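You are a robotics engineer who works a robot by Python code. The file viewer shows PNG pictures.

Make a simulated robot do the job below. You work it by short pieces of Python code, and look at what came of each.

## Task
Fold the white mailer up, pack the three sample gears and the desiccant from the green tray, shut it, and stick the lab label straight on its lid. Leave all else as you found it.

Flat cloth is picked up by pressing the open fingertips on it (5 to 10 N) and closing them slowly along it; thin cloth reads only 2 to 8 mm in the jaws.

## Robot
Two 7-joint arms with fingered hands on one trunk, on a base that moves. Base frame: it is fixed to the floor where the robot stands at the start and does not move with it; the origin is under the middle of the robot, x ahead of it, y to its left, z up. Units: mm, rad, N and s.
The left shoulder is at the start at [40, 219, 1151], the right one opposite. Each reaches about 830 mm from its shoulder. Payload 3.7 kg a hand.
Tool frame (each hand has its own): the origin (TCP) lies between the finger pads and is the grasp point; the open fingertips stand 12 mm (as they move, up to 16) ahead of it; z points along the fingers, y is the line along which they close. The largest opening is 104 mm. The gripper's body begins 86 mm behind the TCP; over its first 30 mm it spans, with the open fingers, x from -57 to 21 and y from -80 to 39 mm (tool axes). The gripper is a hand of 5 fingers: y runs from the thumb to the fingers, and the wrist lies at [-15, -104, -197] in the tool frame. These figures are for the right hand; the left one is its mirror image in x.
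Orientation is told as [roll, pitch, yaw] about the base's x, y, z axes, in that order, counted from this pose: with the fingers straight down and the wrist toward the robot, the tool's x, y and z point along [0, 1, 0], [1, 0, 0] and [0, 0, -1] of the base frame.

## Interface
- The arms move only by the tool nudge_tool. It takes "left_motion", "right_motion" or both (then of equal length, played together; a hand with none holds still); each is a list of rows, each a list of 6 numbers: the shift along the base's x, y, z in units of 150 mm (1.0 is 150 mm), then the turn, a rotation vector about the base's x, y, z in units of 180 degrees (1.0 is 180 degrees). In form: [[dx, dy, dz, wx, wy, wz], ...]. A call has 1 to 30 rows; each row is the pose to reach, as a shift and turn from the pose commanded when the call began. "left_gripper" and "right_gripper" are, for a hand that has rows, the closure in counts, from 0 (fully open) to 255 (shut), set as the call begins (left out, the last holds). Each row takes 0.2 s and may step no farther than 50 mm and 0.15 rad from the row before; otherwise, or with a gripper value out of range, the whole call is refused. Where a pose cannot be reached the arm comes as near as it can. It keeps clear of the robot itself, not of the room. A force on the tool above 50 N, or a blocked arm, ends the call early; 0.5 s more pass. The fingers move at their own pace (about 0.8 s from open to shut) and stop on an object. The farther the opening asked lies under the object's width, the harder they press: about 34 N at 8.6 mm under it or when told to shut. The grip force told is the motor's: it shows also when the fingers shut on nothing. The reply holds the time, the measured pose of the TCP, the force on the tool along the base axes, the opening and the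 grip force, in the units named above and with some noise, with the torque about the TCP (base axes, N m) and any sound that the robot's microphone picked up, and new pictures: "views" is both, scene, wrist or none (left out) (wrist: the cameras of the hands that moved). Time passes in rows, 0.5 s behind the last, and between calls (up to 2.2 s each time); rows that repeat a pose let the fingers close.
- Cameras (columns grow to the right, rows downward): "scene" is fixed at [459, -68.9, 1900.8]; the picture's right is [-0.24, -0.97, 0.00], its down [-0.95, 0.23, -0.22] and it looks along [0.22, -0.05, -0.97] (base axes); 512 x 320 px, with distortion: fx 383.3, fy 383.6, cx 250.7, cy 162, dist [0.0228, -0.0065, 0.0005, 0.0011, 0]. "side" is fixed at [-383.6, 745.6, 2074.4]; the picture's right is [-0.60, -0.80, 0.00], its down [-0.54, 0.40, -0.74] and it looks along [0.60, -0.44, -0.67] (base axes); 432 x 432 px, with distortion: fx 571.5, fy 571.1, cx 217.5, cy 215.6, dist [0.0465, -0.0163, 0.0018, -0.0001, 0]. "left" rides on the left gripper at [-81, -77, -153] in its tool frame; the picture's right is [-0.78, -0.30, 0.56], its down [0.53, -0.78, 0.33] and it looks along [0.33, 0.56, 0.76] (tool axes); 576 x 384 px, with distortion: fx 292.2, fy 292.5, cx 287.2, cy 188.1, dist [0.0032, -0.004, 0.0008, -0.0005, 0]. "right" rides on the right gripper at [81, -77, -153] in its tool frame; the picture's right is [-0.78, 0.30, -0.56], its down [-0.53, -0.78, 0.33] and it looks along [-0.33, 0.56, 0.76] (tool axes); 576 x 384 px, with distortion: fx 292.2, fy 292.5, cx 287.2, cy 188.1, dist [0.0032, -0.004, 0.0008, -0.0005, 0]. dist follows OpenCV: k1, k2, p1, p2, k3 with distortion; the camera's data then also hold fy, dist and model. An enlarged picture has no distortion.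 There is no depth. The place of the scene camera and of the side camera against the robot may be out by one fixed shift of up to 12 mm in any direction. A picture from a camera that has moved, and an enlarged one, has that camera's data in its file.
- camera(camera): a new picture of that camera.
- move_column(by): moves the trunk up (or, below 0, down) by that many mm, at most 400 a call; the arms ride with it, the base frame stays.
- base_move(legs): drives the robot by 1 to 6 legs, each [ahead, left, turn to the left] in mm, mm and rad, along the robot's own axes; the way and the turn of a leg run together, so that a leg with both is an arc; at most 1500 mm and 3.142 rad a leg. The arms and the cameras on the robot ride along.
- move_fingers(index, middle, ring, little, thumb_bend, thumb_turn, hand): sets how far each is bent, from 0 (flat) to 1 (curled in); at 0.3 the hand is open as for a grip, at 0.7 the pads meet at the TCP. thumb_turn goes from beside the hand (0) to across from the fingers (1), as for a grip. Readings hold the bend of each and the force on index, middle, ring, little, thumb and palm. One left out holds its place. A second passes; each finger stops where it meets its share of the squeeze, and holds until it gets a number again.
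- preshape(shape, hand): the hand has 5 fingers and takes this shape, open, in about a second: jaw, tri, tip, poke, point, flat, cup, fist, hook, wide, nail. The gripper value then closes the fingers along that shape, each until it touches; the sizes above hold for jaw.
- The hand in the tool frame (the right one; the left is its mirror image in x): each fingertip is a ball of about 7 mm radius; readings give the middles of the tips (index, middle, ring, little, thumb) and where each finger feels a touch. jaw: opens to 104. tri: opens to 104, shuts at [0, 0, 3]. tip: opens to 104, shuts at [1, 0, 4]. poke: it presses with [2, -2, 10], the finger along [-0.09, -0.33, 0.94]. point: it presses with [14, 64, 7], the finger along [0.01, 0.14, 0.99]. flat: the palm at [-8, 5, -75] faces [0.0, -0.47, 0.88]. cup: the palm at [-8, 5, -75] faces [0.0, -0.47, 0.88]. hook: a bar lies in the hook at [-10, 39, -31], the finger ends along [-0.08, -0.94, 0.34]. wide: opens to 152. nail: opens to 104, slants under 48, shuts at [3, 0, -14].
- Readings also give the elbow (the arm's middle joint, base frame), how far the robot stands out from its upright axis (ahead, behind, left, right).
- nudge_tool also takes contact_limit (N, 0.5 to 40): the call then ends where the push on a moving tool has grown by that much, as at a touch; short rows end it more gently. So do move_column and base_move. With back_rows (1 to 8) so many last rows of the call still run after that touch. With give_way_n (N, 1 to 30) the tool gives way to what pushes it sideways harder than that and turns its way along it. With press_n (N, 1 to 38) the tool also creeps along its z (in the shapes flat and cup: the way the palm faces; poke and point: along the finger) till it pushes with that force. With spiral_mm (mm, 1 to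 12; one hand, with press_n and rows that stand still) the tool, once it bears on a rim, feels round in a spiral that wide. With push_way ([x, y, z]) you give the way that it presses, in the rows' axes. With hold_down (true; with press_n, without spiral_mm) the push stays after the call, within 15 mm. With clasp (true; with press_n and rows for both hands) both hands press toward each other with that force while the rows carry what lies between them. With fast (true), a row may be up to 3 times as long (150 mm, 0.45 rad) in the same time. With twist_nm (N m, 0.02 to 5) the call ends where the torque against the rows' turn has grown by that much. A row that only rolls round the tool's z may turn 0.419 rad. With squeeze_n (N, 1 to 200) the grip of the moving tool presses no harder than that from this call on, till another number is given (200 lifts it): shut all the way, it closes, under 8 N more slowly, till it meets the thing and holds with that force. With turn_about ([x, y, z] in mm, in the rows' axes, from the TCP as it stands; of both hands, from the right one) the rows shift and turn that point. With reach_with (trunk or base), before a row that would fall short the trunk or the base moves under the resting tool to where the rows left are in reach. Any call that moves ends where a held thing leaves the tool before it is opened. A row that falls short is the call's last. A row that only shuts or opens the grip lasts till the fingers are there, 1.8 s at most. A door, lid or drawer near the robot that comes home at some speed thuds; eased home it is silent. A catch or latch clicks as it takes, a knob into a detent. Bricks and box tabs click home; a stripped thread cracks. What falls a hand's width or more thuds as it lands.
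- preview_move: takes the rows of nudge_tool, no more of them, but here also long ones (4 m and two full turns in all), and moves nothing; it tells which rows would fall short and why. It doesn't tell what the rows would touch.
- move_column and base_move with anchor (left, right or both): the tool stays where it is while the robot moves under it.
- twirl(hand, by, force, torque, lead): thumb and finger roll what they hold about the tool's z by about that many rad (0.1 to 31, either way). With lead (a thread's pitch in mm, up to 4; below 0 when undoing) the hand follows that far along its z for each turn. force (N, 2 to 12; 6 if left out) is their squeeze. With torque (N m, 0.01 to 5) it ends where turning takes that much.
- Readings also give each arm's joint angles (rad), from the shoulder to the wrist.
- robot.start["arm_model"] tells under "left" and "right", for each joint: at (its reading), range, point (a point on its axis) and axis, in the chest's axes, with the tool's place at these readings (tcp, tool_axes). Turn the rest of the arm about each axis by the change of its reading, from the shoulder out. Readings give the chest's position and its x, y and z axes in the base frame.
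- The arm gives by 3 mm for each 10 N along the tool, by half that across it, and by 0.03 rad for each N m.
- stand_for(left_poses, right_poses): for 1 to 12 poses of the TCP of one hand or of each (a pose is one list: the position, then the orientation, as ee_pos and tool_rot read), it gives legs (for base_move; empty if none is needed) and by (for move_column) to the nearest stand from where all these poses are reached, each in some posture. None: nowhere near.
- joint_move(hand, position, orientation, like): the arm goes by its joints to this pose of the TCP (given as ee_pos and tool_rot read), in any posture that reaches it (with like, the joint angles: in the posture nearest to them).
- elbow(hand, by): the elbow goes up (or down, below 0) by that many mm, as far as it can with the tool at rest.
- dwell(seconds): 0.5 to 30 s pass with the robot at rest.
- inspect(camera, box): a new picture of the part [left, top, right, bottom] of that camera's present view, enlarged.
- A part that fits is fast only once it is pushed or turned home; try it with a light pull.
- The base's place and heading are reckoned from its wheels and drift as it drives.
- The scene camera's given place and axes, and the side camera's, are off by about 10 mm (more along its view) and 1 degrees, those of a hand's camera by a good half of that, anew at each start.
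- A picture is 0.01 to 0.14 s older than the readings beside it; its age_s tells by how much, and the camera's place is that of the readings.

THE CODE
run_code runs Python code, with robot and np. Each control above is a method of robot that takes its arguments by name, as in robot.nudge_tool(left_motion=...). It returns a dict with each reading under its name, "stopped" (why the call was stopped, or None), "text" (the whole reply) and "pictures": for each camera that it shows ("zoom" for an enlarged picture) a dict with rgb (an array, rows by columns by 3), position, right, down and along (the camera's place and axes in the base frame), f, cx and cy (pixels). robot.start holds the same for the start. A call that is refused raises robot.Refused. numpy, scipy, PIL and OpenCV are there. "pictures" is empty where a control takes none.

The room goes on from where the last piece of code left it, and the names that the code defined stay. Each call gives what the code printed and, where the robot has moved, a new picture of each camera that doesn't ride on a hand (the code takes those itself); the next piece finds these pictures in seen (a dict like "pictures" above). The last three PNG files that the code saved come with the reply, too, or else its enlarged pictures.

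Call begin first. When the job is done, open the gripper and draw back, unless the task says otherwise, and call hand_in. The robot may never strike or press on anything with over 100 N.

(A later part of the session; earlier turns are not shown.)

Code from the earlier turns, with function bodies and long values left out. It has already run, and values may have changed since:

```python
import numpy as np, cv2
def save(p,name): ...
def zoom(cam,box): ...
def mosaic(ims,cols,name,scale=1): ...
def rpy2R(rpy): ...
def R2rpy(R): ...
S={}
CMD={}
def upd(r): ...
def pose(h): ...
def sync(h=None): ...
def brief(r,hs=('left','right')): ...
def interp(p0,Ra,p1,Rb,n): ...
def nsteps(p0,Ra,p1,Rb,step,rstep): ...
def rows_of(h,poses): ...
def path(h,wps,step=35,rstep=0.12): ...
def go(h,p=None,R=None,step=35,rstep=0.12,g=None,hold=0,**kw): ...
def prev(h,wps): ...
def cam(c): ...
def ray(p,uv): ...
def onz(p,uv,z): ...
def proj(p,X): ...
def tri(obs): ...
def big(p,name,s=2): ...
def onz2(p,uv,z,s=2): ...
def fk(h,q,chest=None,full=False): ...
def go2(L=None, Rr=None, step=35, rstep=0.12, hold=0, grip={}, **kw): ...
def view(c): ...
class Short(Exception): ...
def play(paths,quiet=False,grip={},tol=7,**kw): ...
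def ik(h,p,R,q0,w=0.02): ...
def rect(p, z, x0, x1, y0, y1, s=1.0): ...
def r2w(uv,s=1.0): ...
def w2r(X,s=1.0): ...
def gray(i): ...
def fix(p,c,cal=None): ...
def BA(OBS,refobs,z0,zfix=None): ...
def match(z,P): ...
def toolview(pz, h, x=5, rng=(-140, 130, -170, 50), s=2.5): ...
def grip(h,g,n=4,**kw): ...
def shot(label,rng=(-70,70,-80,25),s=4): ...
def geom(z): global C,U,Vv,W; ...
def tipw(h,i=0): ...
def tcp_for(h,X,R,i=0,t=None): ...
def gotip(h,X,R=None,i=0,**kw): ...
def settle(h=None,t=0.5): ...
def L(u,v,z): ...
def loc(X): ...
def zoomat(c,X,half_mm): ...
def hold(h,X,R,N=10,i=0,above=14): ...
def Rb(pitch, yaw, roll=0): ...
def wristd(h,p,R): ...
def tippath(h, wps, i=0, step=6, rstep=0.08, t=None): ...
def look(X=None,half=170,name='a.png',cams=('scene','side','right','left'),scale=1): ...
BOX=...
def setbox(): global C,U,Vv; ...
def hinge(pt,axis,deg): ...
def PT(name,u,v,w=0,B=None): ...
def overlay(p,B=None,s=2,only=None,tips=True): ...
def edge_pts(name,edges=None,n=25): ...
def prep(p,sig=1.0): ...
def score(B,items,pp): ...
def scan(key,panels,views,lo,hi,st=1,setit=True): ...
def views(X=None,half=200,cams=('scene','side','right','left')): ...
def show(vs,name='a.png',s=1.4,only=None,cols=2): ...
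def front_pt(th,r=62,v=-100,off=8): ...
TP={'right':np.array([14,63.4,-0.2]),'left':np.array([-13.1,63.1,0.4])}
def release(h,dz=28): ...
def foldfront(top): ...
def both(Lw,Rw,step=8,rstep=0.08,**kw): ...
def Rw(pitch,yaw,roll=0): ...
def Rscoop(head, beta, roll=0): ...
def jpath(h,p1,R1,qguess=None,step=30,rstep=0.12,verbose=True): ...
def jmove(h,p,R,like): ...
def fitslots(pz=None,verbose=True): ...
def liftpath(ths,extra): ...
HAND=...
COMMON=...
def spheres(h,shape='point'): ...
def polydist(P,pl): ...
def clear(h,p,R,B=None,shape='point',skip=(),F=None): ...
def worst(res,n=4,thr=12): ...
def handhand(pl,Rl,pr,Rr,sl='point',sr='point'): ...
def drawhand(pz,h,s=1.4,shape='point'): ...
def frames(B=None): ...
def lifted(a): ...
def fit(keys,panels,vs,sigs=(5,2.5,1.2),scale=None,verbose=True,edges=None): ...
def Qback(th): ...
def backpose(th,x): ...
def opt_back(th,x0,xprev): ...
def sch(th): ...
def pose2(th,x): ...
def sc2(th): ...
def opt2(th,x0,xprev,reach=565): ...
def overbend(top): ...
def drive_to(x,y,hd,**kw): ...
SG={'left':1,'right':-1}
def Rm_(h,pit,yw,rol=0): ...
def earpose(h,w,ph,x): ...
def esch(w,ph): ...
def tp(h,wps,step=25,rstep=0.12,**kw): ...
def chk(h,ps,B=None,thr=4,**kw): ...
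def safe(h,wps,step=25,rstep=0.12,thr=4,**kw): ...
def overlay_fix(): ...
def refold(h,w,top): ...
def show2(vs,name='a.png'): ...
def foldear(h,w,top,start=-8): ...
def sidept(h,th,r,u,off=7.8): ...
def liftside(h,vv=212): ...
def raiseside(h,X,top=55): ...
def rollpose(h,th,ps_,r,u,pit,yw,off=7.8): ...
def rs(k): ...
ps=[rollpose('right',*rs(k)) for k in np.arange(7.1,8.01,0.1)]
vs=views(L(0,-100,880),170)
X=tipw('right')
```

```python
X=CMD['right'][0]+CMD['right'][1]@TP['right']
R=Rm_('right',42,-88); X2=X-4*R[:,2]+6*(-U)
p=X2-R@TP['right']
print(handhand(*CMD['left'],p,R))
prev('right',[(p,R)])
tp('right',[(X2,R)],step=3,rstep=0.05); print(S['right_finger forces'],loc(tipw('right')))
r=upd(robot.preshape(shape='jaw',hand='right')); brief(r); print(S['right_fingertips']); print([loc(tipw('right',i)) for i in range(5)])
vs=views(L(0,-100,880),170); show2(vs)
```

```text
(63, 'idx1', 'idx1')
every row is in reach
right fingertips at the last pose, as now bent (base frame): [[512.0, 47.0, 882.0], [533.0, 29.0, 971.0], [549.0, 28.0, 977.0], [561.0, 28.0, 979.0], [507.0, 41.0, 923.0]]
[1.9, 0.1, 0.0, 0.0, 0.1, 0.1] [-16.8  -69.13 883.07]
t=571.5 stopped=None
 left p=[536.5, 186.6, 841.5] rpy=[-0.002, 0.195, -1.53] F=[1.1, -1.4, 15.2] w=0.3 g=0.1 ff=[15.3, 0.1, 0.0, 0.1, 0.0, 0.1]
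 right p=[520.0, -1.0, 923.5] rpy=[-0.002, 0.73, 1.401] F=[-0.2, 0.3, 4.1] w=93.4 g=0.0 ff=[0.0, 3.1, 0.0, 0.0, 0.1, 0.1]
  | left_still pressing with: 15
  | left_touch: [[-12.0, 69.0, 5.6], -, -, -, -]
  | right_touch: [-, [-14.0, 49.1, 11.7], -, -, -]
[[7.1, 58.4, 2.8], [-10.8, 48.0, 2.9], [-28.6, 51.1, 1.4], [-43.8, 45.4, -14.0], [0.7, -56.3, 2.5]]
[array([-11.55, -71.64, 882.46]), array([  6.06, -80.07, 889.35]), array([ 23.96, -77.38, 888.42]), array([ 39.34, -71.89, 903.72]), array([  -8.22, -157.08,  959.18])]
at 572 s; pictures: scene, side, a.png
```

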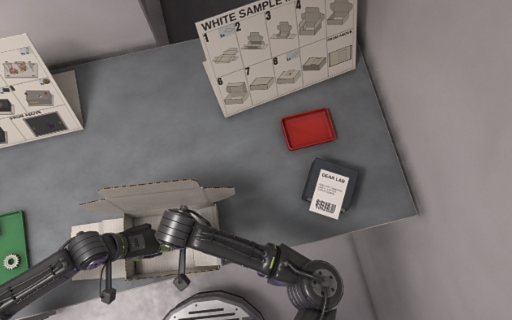

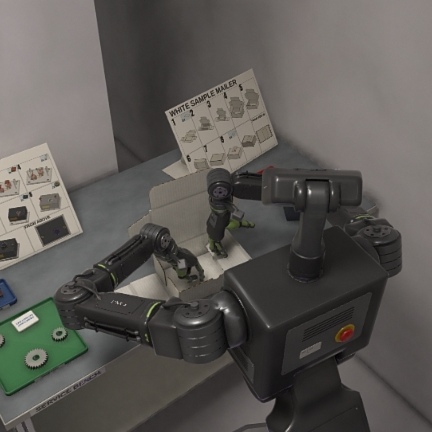

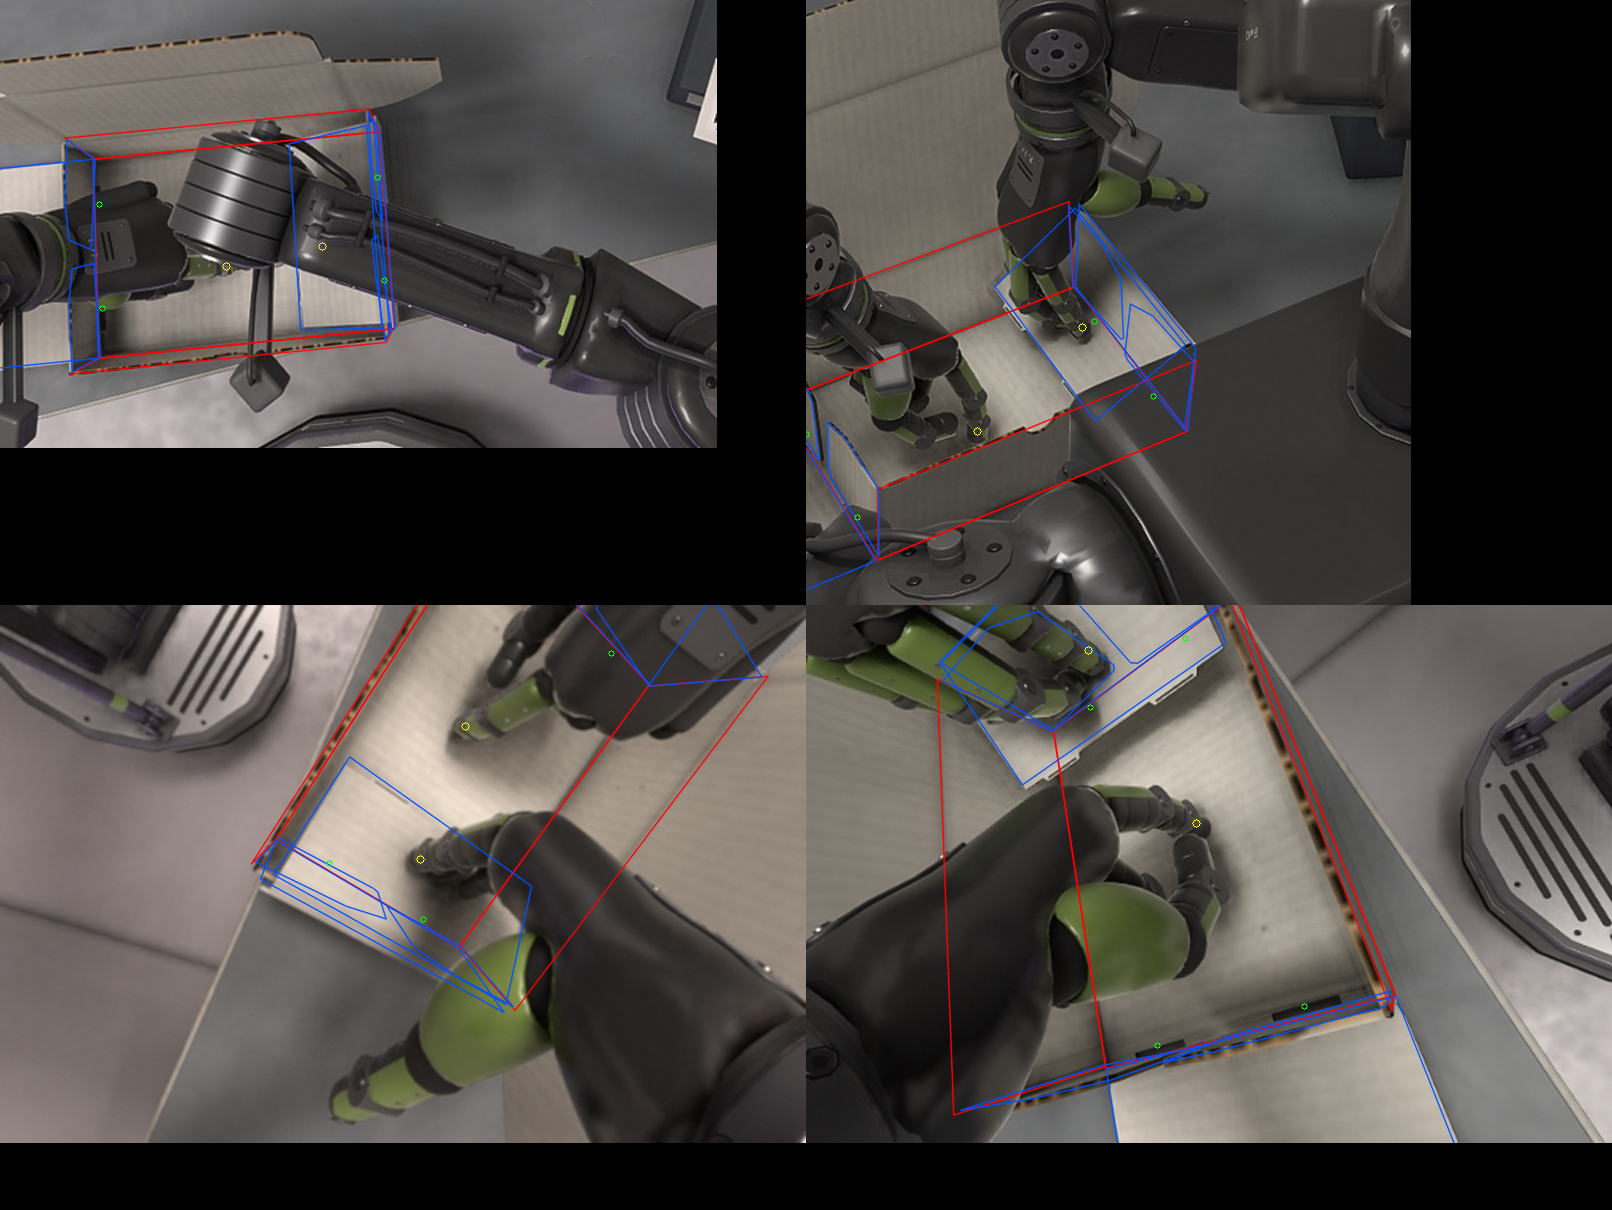

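```python
settle('right'); print(S['right_fingertips'],S['right_finger forces'],S['right_width'])
JT=np.array([-11,59,4.])
X=CMD['right'][0]+CMD['right'][1]@JT; print(loc(X))
X2=L(4,-70,880)
ps=tippath('right',[(X2,Rm_('right',-3,-90))],step=5,rstep=0.07,t=JT)
print([round(wristd('right',*x)) for x in ps])
r=play({'right':ps},tol=10); print([loc(tipw('right',i)).round() for i in range(5)])
vs=views(L(0,-100,880),170); fit(['sR','rR'],['sR','rR'],vs[:3]); show2(vs)
```

```text
[[6.1, 57.4, 2.3], [-11.0, 65.1, 3.1], [-27.8, 58.9, 0.2], [-43.2, 56.7, -18.9], [0.1, -59.7, 2.9]] [0.0, 2.0, 0.1, 0.0, 0.0, 0.1] 97.9
[  6.7  -73.51 881.71]
[451, 446, 442, 438, 435, 433, 432, 432, 433, 434, 437, 440]
t=575.3 stopped=None
 right p=[516.3, -16.2, 879.1] rpy=[0.001, -0.052, 1.438] F=[-0.8, 0.6, 1.8] w=97.8 g=0.1 ff=[1.3, 0.2, 0.0, 0.1, 0.1, 0.0]
  | left_still pressing with: 15
  | left_touch: [[-12.0, 67.5, 6.8], -, -, -, -]
  | right_touch: [[6.9, 52.3, 8.2], -, -, -, -]
  | right joints allow a turn about the tool's z of: [2.094, -2.443]
[array([-14., -72., 880.]), array([  3., -70., 878.]), array([ 20., -70., 882.]), array([ 36., -73., 901.]), array([  -9., -188.,  874.])]
{'sR': 89.2, 'rR': 125.4} score 529
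at 575 s; pictures: scene, side, a.png
```

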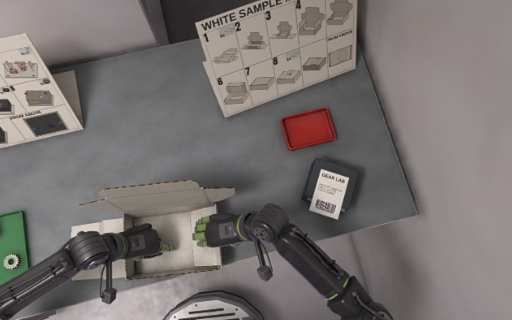

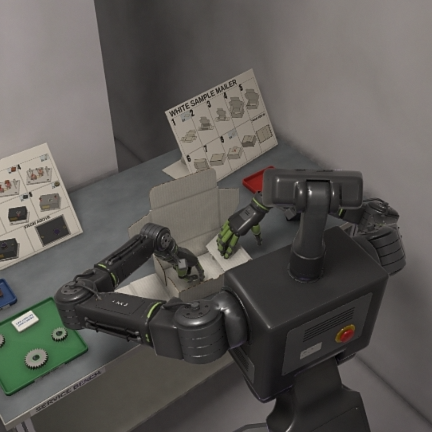

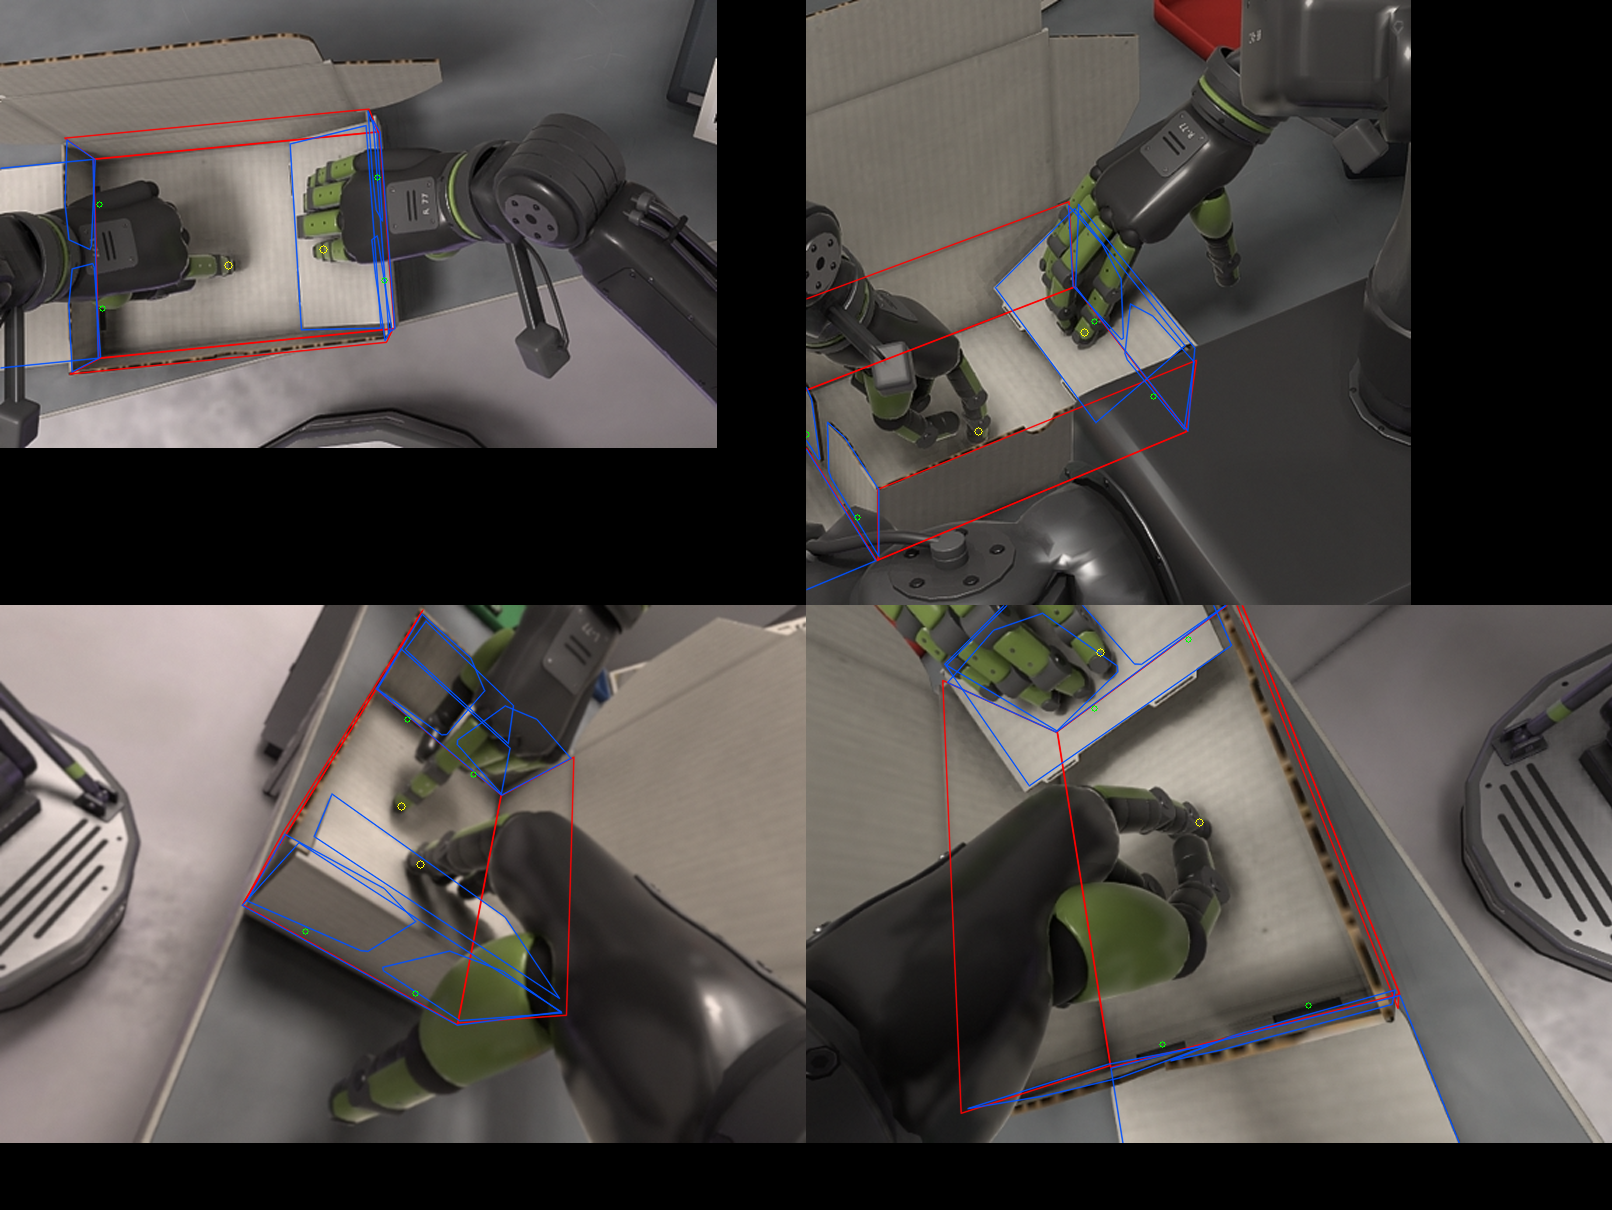

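```python
JAWTAB=[]
def jw(g): return 104-0.408*g
def jstep(h,g,fv,fz,pit,u=-7,**kw):
    # fingers' tip-centre at box-local (|v|=fv,z=fz)
    R=Rm_(h,pit,-90); t=np.array([0,jw(g)/2+7,4.]); p=L(u,SG[h]*fv,fz)-R@t
    ps=interp(*CMD[h],p,R,2); r=play({h:ps+[ps[-1]]},grip={h:g},quiet=True,tol=12,**kw)
    JAWTAB.append((g,S[h+'_width'],S[h+'_fingertips']))
    print(g,'w',S[h+'_width'],'gf',S[h+'_grip_force'],'F',S[h+'_ft_force'],'ff',S[h+'_finger forces'],'idx',loc(tipw(h,0)).round(1),'th',loc(tipw(h,4)).round(1),[l for l in r['text'].split('\n') if 'sound' in l or 'click' in l])
    return r
for g in (25,50,75,100,125,150):
    jstep('right',g,71,880,-3)
vs=views(L(0,-100,880),170); fit(['sR','rR'],['sR','rR'],vs[:3]); show2(vs)
```

```text
25 w 95.3 gf 0.1 F [0.5, 2.0, 1.4] ff [1.6, 0.0, 0.1, 0.1, 0.0, 0.1] idx [-13.7 -72.9 878.6] th [  -8.2 -179.1  875.5] []
50 w 91.2 gf 5.3 F [0.6, 0.9, 0.7] ff [0.7, 0.4, 0.0, 0.0, 0.0, 0.1] idx [-12.9 -68.8 879.4] th [  -6.4 -165.7  874. ] []
75 w 90.6 gf 4.8 F [0.4, -0.1, 1.2] ff [0.4, 0.5, 0.0, 0.0, 0.0, 0.0] idx [-13.6 -63.6 878.5] th [  -7.7 -159.2  872.9] []
100 w 90.6 gf 5.6 F [-1.2, 0.0, -0.2] ff [0.4, 0.4, 0.0, 0.0, 0.1, 0.0] idx [-14.6 -57.5 878.9] th [  -8.5 -153.1  873.5] []
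125 w 86.6 gf 9.3 F [0.1, 0.7, 1.0] ff [0.6, 0.3, 0.1, 0.0, 0.1, 0.0] idx [-14.3 -53.6 879.6] th [  -7.9 -144.4  875.3] []
150 w 53.7 gf 5.3 F [0.1, 0.4, 0.6] ff [0.1, 1.2, 0.0, 0.0, 0.4, 0.0] idx [-16.1 -63.8 879.8] th [  -9.7 -129.   877.5] []
{'sR': 88.7, 'rR': 122.7} score 567
at 583 s; pictures: scene, side, a.png
```

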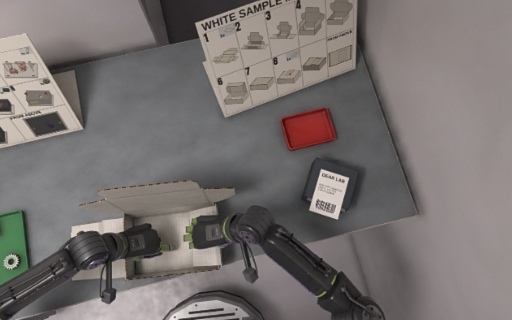

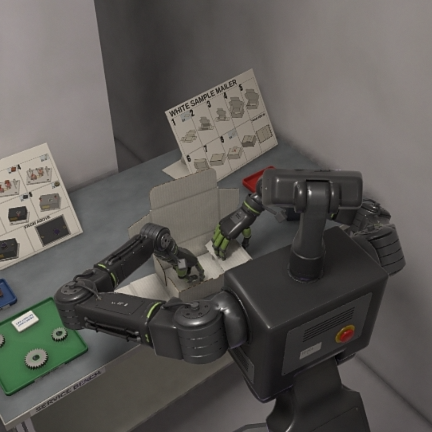

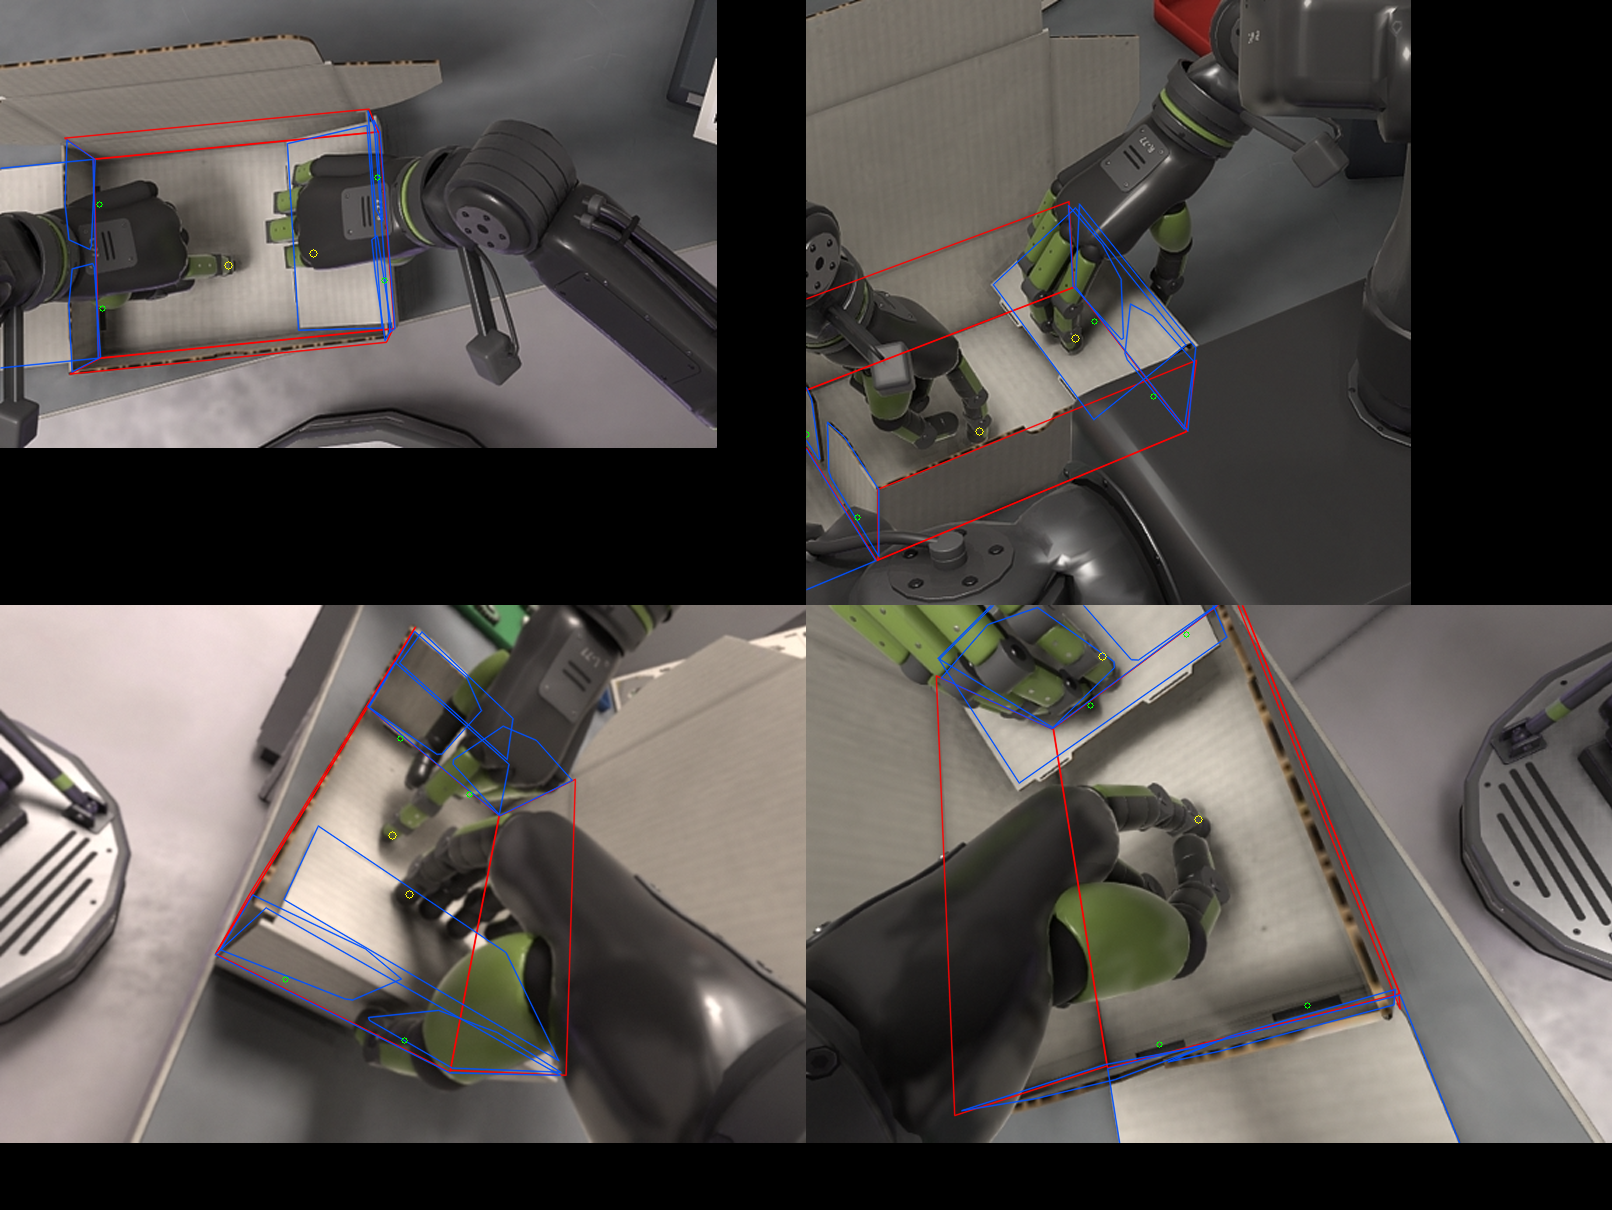

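```python
settle('right'); print(S['right_width'],[loc(tipw('right',i)).round() for i in range(5)])
p,R=CMD['right']; print(loc(p))
r=go('right',p+[0,0,-22],Rm_('right',0,-90),step=3); print(S['right_width'],[loc(tipw('right',i)).round() for i in range(5)])
BOX['rR']=143
vs=views(L(0,-100,880),170); fit(['sR','rR'],['sR','rR'],vs[:3]); show2(vs)
```

```text
53.3 [array([-16., -64., 880.]), array([  1., -63., 880.]), array([ 18., -67., 884.]), array([ 34., -65., 896.]), array([ -10., -129.,  877.])]
[ -9.41 -99.85 882.  ]
t=584.3 stopped=stopped in row 4 (right hand): the held thing left the tool; the commanded pose is now the measured one
 right p=[518.9, 12.2, 876.4] rpy=[0.003, -0.035, 1.44] F=[-0.2, 0.3, 1.2] w=52.3 g=5.2 ff=[0.0, 0.9, 0.0, 0.2, 0.1, 0.1]
  | left_still pressing with: 15
  | left_touch: [[-11.3, 68.5, 5.2], -, -, -, -]
  | right_touch: [-, [-14.2, 35.3, 11.6], -, -, -]
  | right joints allow a turn about the tool's z of: [2.094, -2.443]
  | stopped in row 4 (right hand): the held thing left the tool; the commanded pose is now the measured one
Traceback (most recent call last):
  File "code104", line 3, in <module>
    r=go('right',p+[0,0,-22],Rm_('right',0,-90),step=3); print(S['right_width'],[loc(tipw('right',i)).round() for i in range(5)])
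  File "code4", line 59, in go
    return play({h:ps},grip=({h:g} if g is not None else {}),**kw)
  File "code10", line 21, in play
    brief(r,tuple(paths)); raise Short(r['stopped'])
                           ^^^^^^^^^^^^^^^^^^^^^^^^^
Short: stopped in row 4 (right hand): the held thing left the tool; the commanded pose is now the measured one
at 584 s; pictures: scene, side
```

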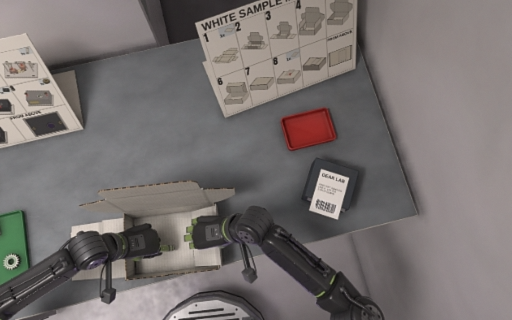

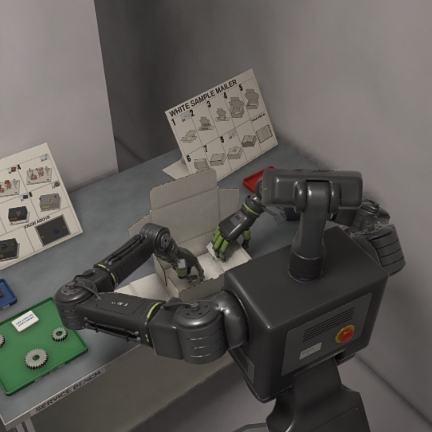

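```python
def goretry(h,p,R,n=4,**kw):
    for i in range(n):
        try: return go(h,p,R,**kw)
        except Short as e:
            if 'held thing' not in str(e): raise
r=goretry('right',L(-8,-100,860),Rm_('right',0,-90),step=3); print(S['right_width'],[loc(tipw('right',i)).round() for i in range(5)])
BOX['rR']=143
vs=views(L(0,-100,880),170); fit(['sR','rR'],['sR','rR'],vs[:3]); show2(vs)
```

```text
t=585.2 stopped=stopped in row 3 (right hand): the held thing left the tool; the commanded pose is now the measured one
 right p=[519.8, 11.9, 873.5] rpy=[0.003, -0.035, 1.44] F=[1.2, 1.0, 0.7] w=52.3 g=5.2 ff=[0.2, 1.0, 0.1, 0.0, 0.1, 0.0]
  | left_still pressing with: 15
  | left_touch: [[-12.0, 69.2, 5.1], -, -, -, -]
  | right_touch: [-, [-13.1, 33.5, 10.8], -, -, -]
  | right joints allow a turn about the tool's z of: [2.094, -2.443]
  | stopped in row 3 (right hand): the held thing left the tool; the commanded pose is now the measured one
t=586.7 stopped=None
 right p=[520.1, 12.4, 858.6] rpy=[-0.003, -0.002, 1.44] F=[-0.5, -3.0, 2.0] w=42.2 g=9.3 ff=[0.7, 0.9, 0.2, 0.0, 5.3, 0.0]
  | left_still pressing with: 15
  | left_touch: [[-12.5, 68.3, 5.4], -, -, -, -]
  | right_touch: [[6.3, 25.6, 8.1], [-11.0, 25.4, 7.6], -, -, [0.6, -21.3, 3.4]]
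  | right joints allow a turn about the tool's z of: [2.094, -2.443]
42.2 [array([-13., -71., 855.]), array([  2., -72., 855.]), array([ 20., -73., 859.]), array([ 35., -72., 871.]), array([  -8., -127.,  855.])]
{'sR': 87.7, 'rR': 150.3} score 417
at 587 s; pictures: scene, side, a.png
```

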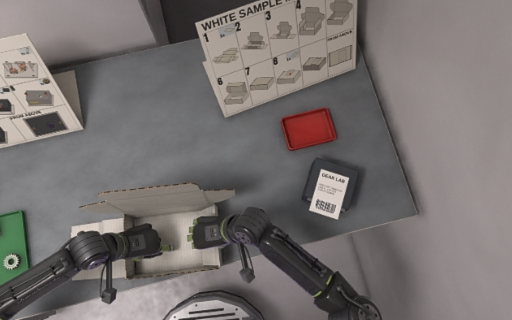

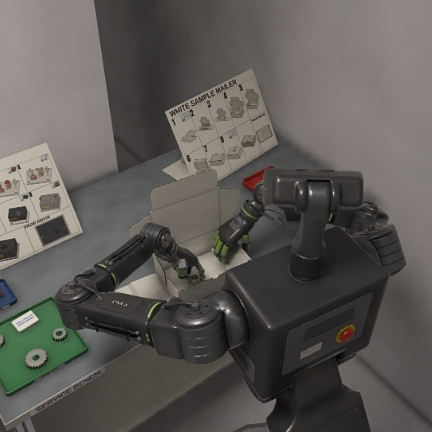

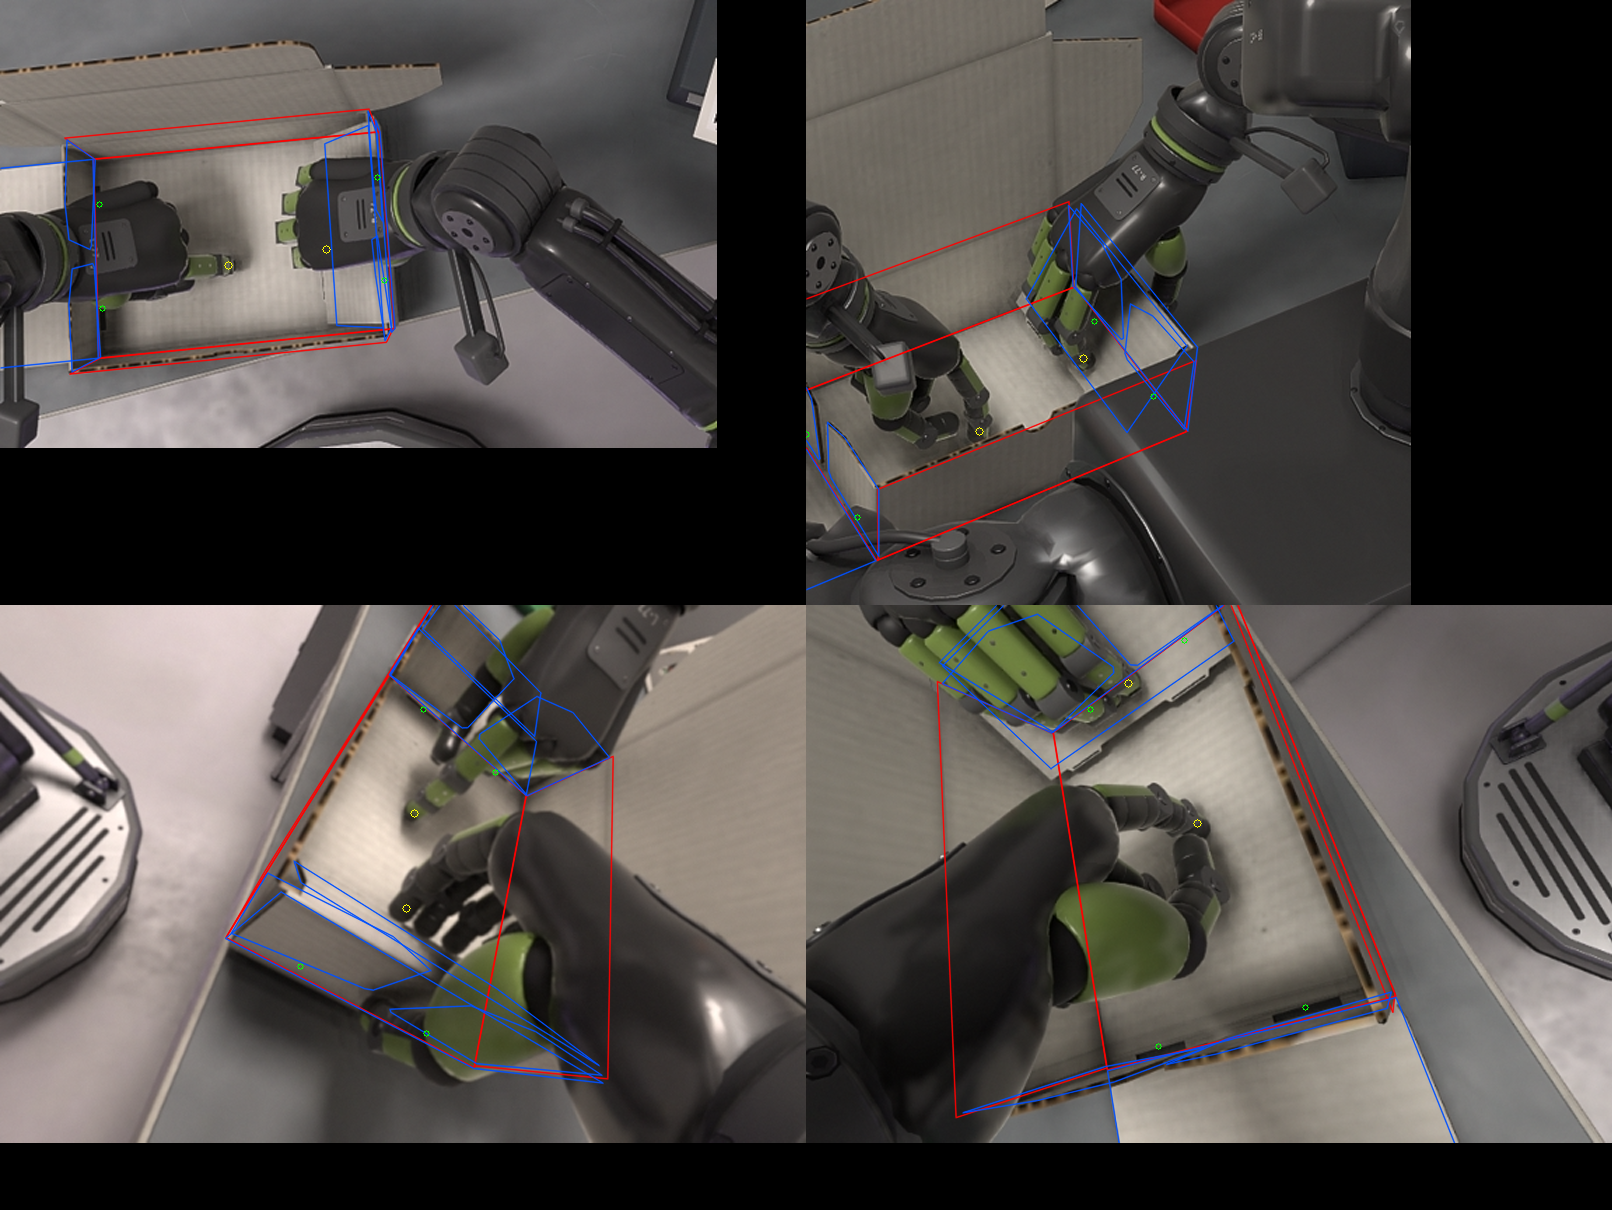

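```python
def pstep(h,g,z=859,u=-8,vo=120.3,n=4,**kw):
    R=Rm_(h,0,-90); p=L(u,SG[h]*(vo-max(jw(g),8)/2),z)
    ps=interp(*CMD[h],p,R,2)
    try: r=play({h:ps+[ps[-1]]*(n-2)},grip={h:g},quiet=True,tol=12,**kw)
    except Short as e:
        print('short',e); return
    print(g,'w',S[h+'_width'],'gf',S[h+'_grip_force'],'F',S[h+'_ft_force'],'ff',S[h+'_finger forces'],'idx',loc(tipw(h,0)).round(1),'th',loc(tipw(h,4)).round(1),[l for l in r['text'].split('\n') if l.split(':')[0] not in robot.start and 'touch' not in l and 'joints allow' not in l])
    return r
for g in (170,190,205):
    pstep('right',g,squeeze_n=20)
BOX['rR']=163
vs=views(L(0,-100,880),170);  show2(vs)
```

```text
170 w 33.7 gf 2.1 F [0.3, -1.9, 2.5] ff [0.0, 0.5, 0.9, 0.0, 2.6, 0.0] idx [-15.  -80.  857.6] th [  -8.7 -127.3  856.6] ['left_mean force: [0.51, -0.32, 15.08]', 'left_still pressing with: 15', 'right_mean force: [-0.75, -4.39, 2.47]']
190 w 26.4 gf 2.8 F [-1.1, -2.4, 2.2] ff [0.5, 1.1, 0.0, 0.0, 4.2, 0.0] idx [-15.  -87.5 855.6] th [  -8.2 -125.6  856.4] ['left_mean force: [-0.01, 0.55, 15.16]', 'left_still pressing with: 15', 'right_mean force: [-0.55, -4.38, 0.76]']
205 w 23.1 gf 10.5 F [0.5, -1.8, -0.1] ff [2.0, 2.4, 1.2, 0.0, 7.6, 0.0] idx [-14.6 -92.  856.1] th [  -9.3 -125.6  855.6] ['left_mean force: [0.08, 0.89, 15.46]', 'left_still pressing with: 15', 'right_mean force: [0.42, -2.17, -0.05]']
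at 591 s; pictures: scene, side, a.png
```

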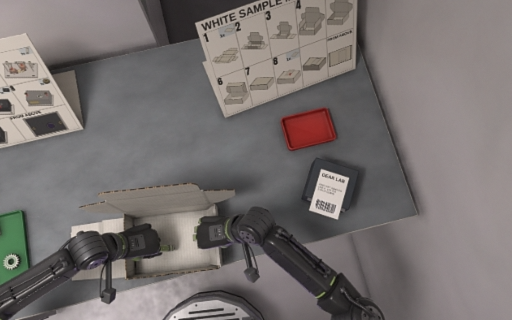

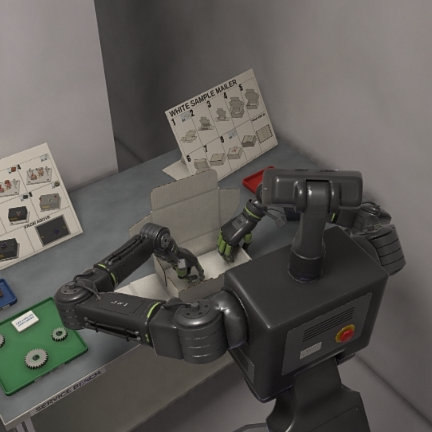

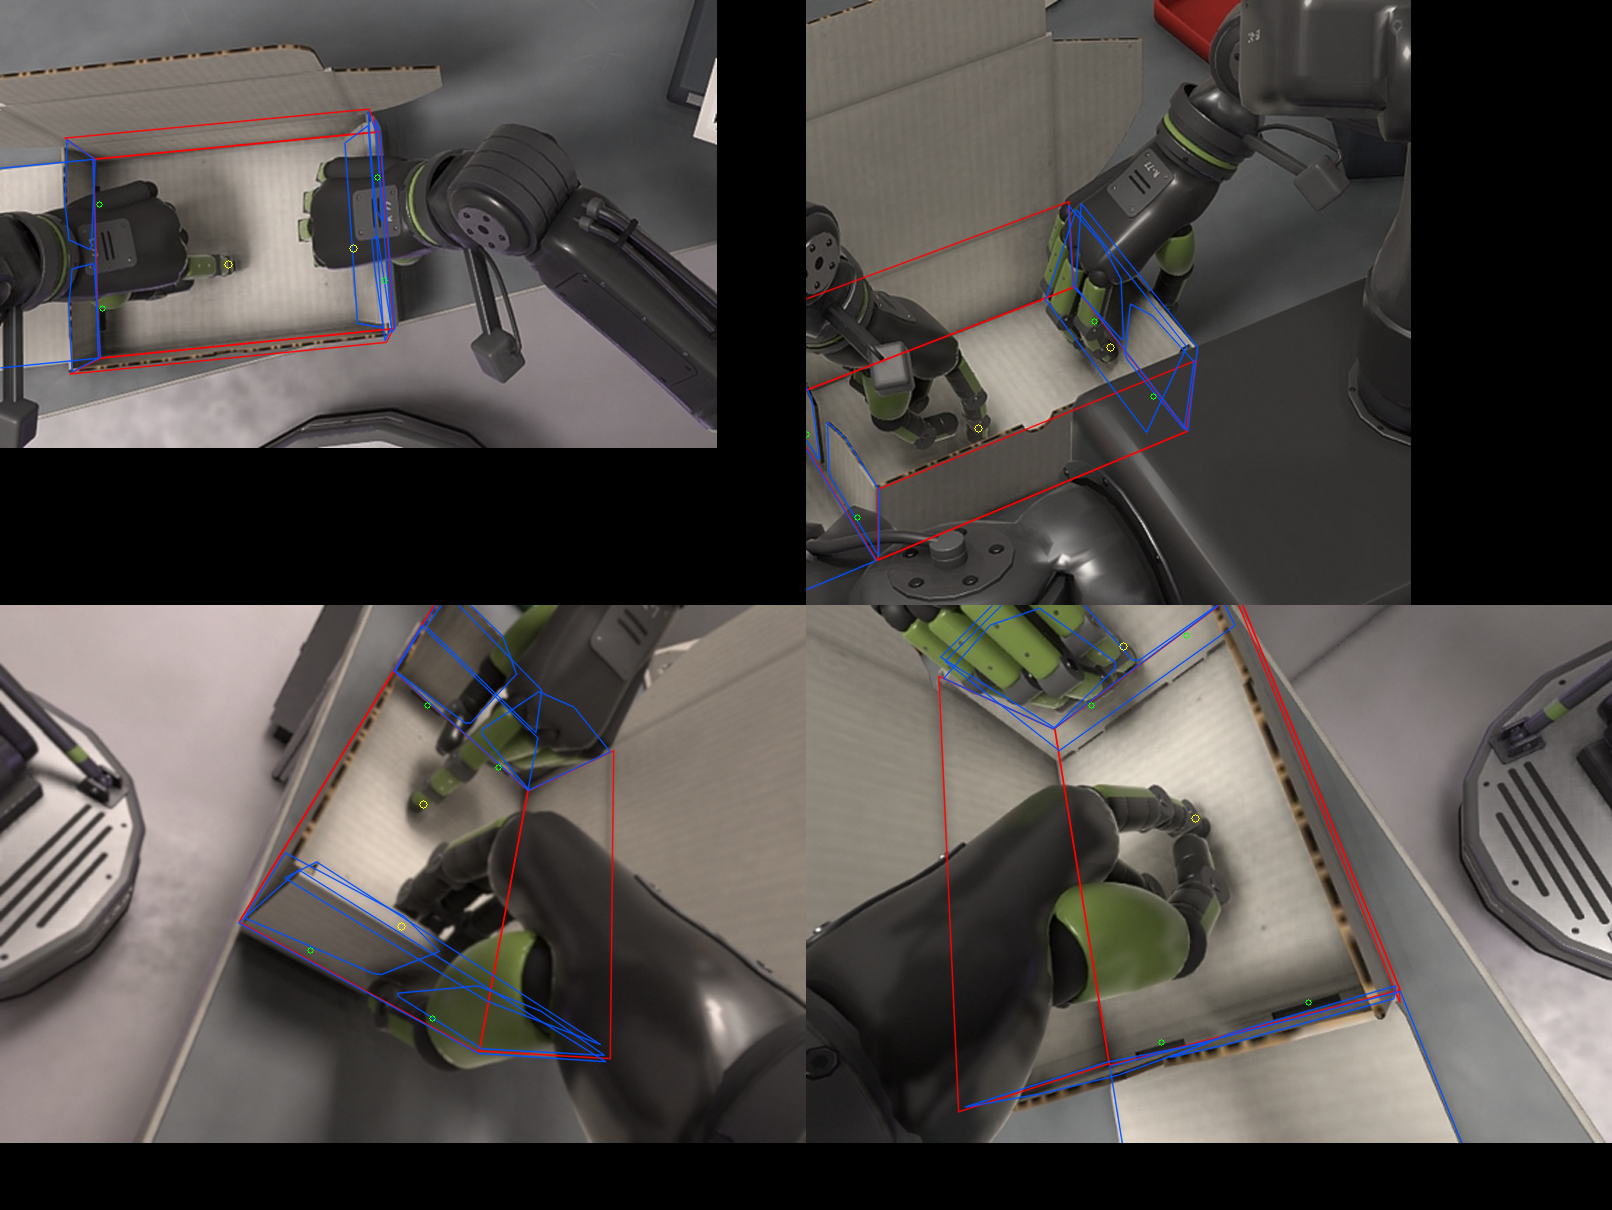

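```python
print(loc(tipw('left')))
for g in (220,238):
    r=pstep('right',g,n=6,squeeze_n=25)
    if r: print(r['text'] if 'click' in r['text'] else 'no click')
BOX['rR']=175
vs=views(L(0,-100,880),170);  show2(vs)
```

```text
[-16.39   9.89 829.85]
220 w 20.4 gf 23.8 F [-1.0, 1.7, -0.6] ff [10.3, 7.4, 3.3, 0.1, 19.4, 0.0] idx [-12.1 -93.9 855. ] th [  -7.8 -126.2  855.9] ['left_mean force: [-0.12, -0.41, 14.92]', 'left_still pressing with: 15', 'right_mean force: [-0.55, 1.23, 0.07]']
no click
238 w 20.1 gf 25.1 F [-0.8, 3.7, 0.9] ff [10.2, 7.3, 3.3, 0.1, 16.8, 0.0] idx [-13.4 -97.1 855.1] th [  -7.6 -126.3  856.4] ['left_mean force: [0.38, -1.13, 14.24]', 'left_still pressing with: 15', 'right_mean force: [0.08, 4.3, 0.01]']
no click
at 594 s; pictures: scene, side, a.png
```

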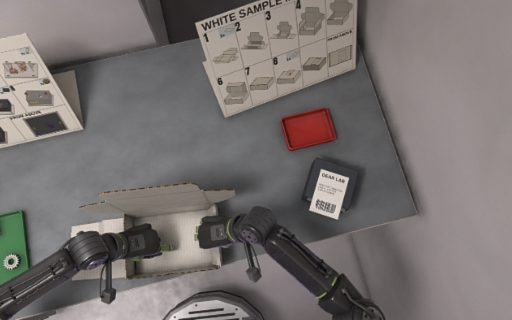

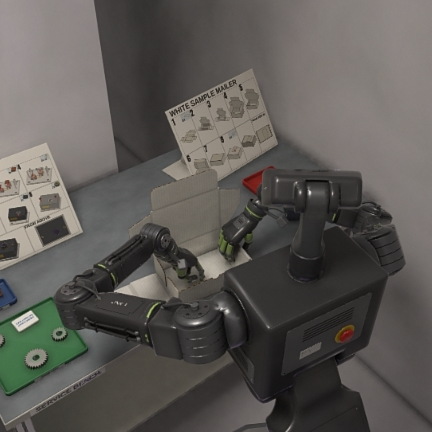

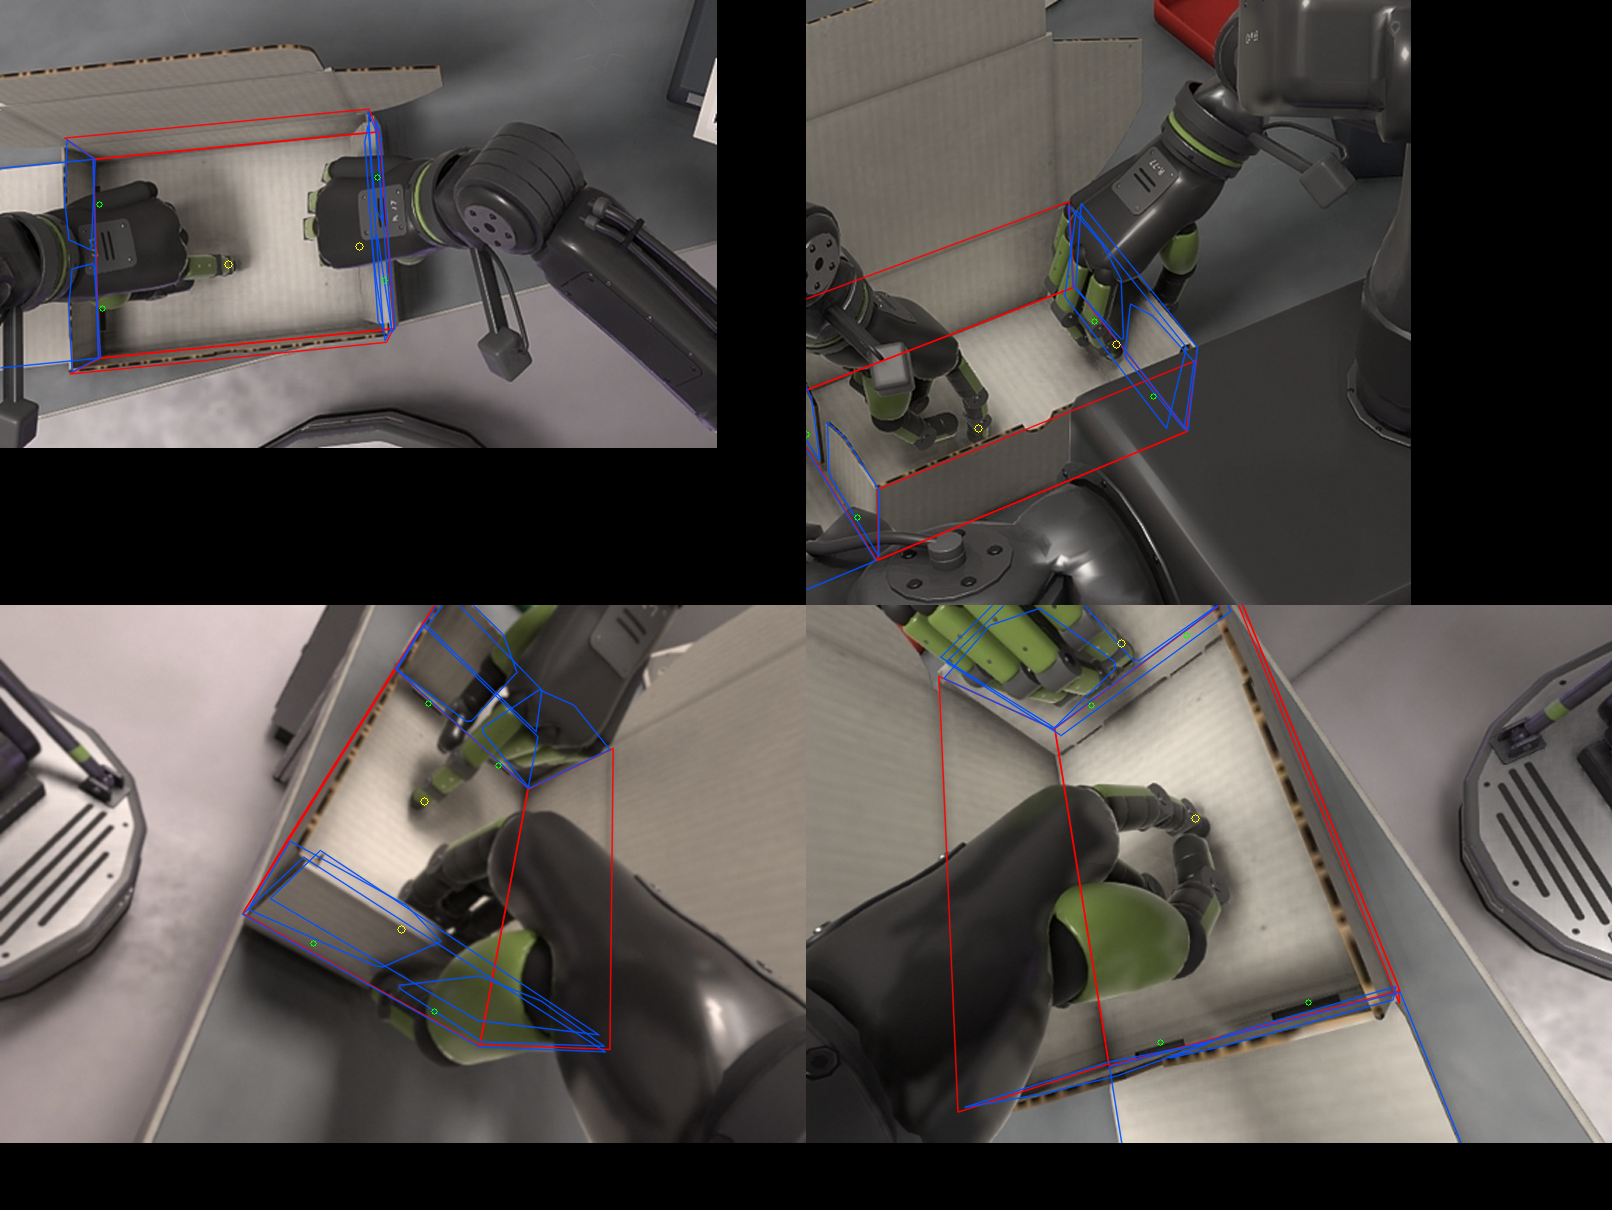

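```python
from PIL import Image
a=robot.inspect(camera='left',box=[130,0,330,133])['pictures']['zoom']
b=robot.inspect(camera='right',box=[160,150,340,270])['pictures']['zoom']
c=zoomat('scene',L(0,-105,860),100)
d=zoomat('side',L(0,-105,860),100)
ims=[Image.fromarray(x['rgb']) for x in (a,b,c,d)]
print([i.size for i in ims])
W=Image.new('RGB',(1700,1200))
for i,im in enumerate(ims):
    s=min(850/im.size[0],600/im.size[1]); W.paste(im.resize((int(im.size[0]*s),int(im.size[1]*s)),Image.LANCZOS),((i%2)*850,(i//2)*600))
W.save('a.png')
```

```text
[(576, 384), (576, 384), (512, 320), (432, 432)]
at 594 s; pictures: a.png
```

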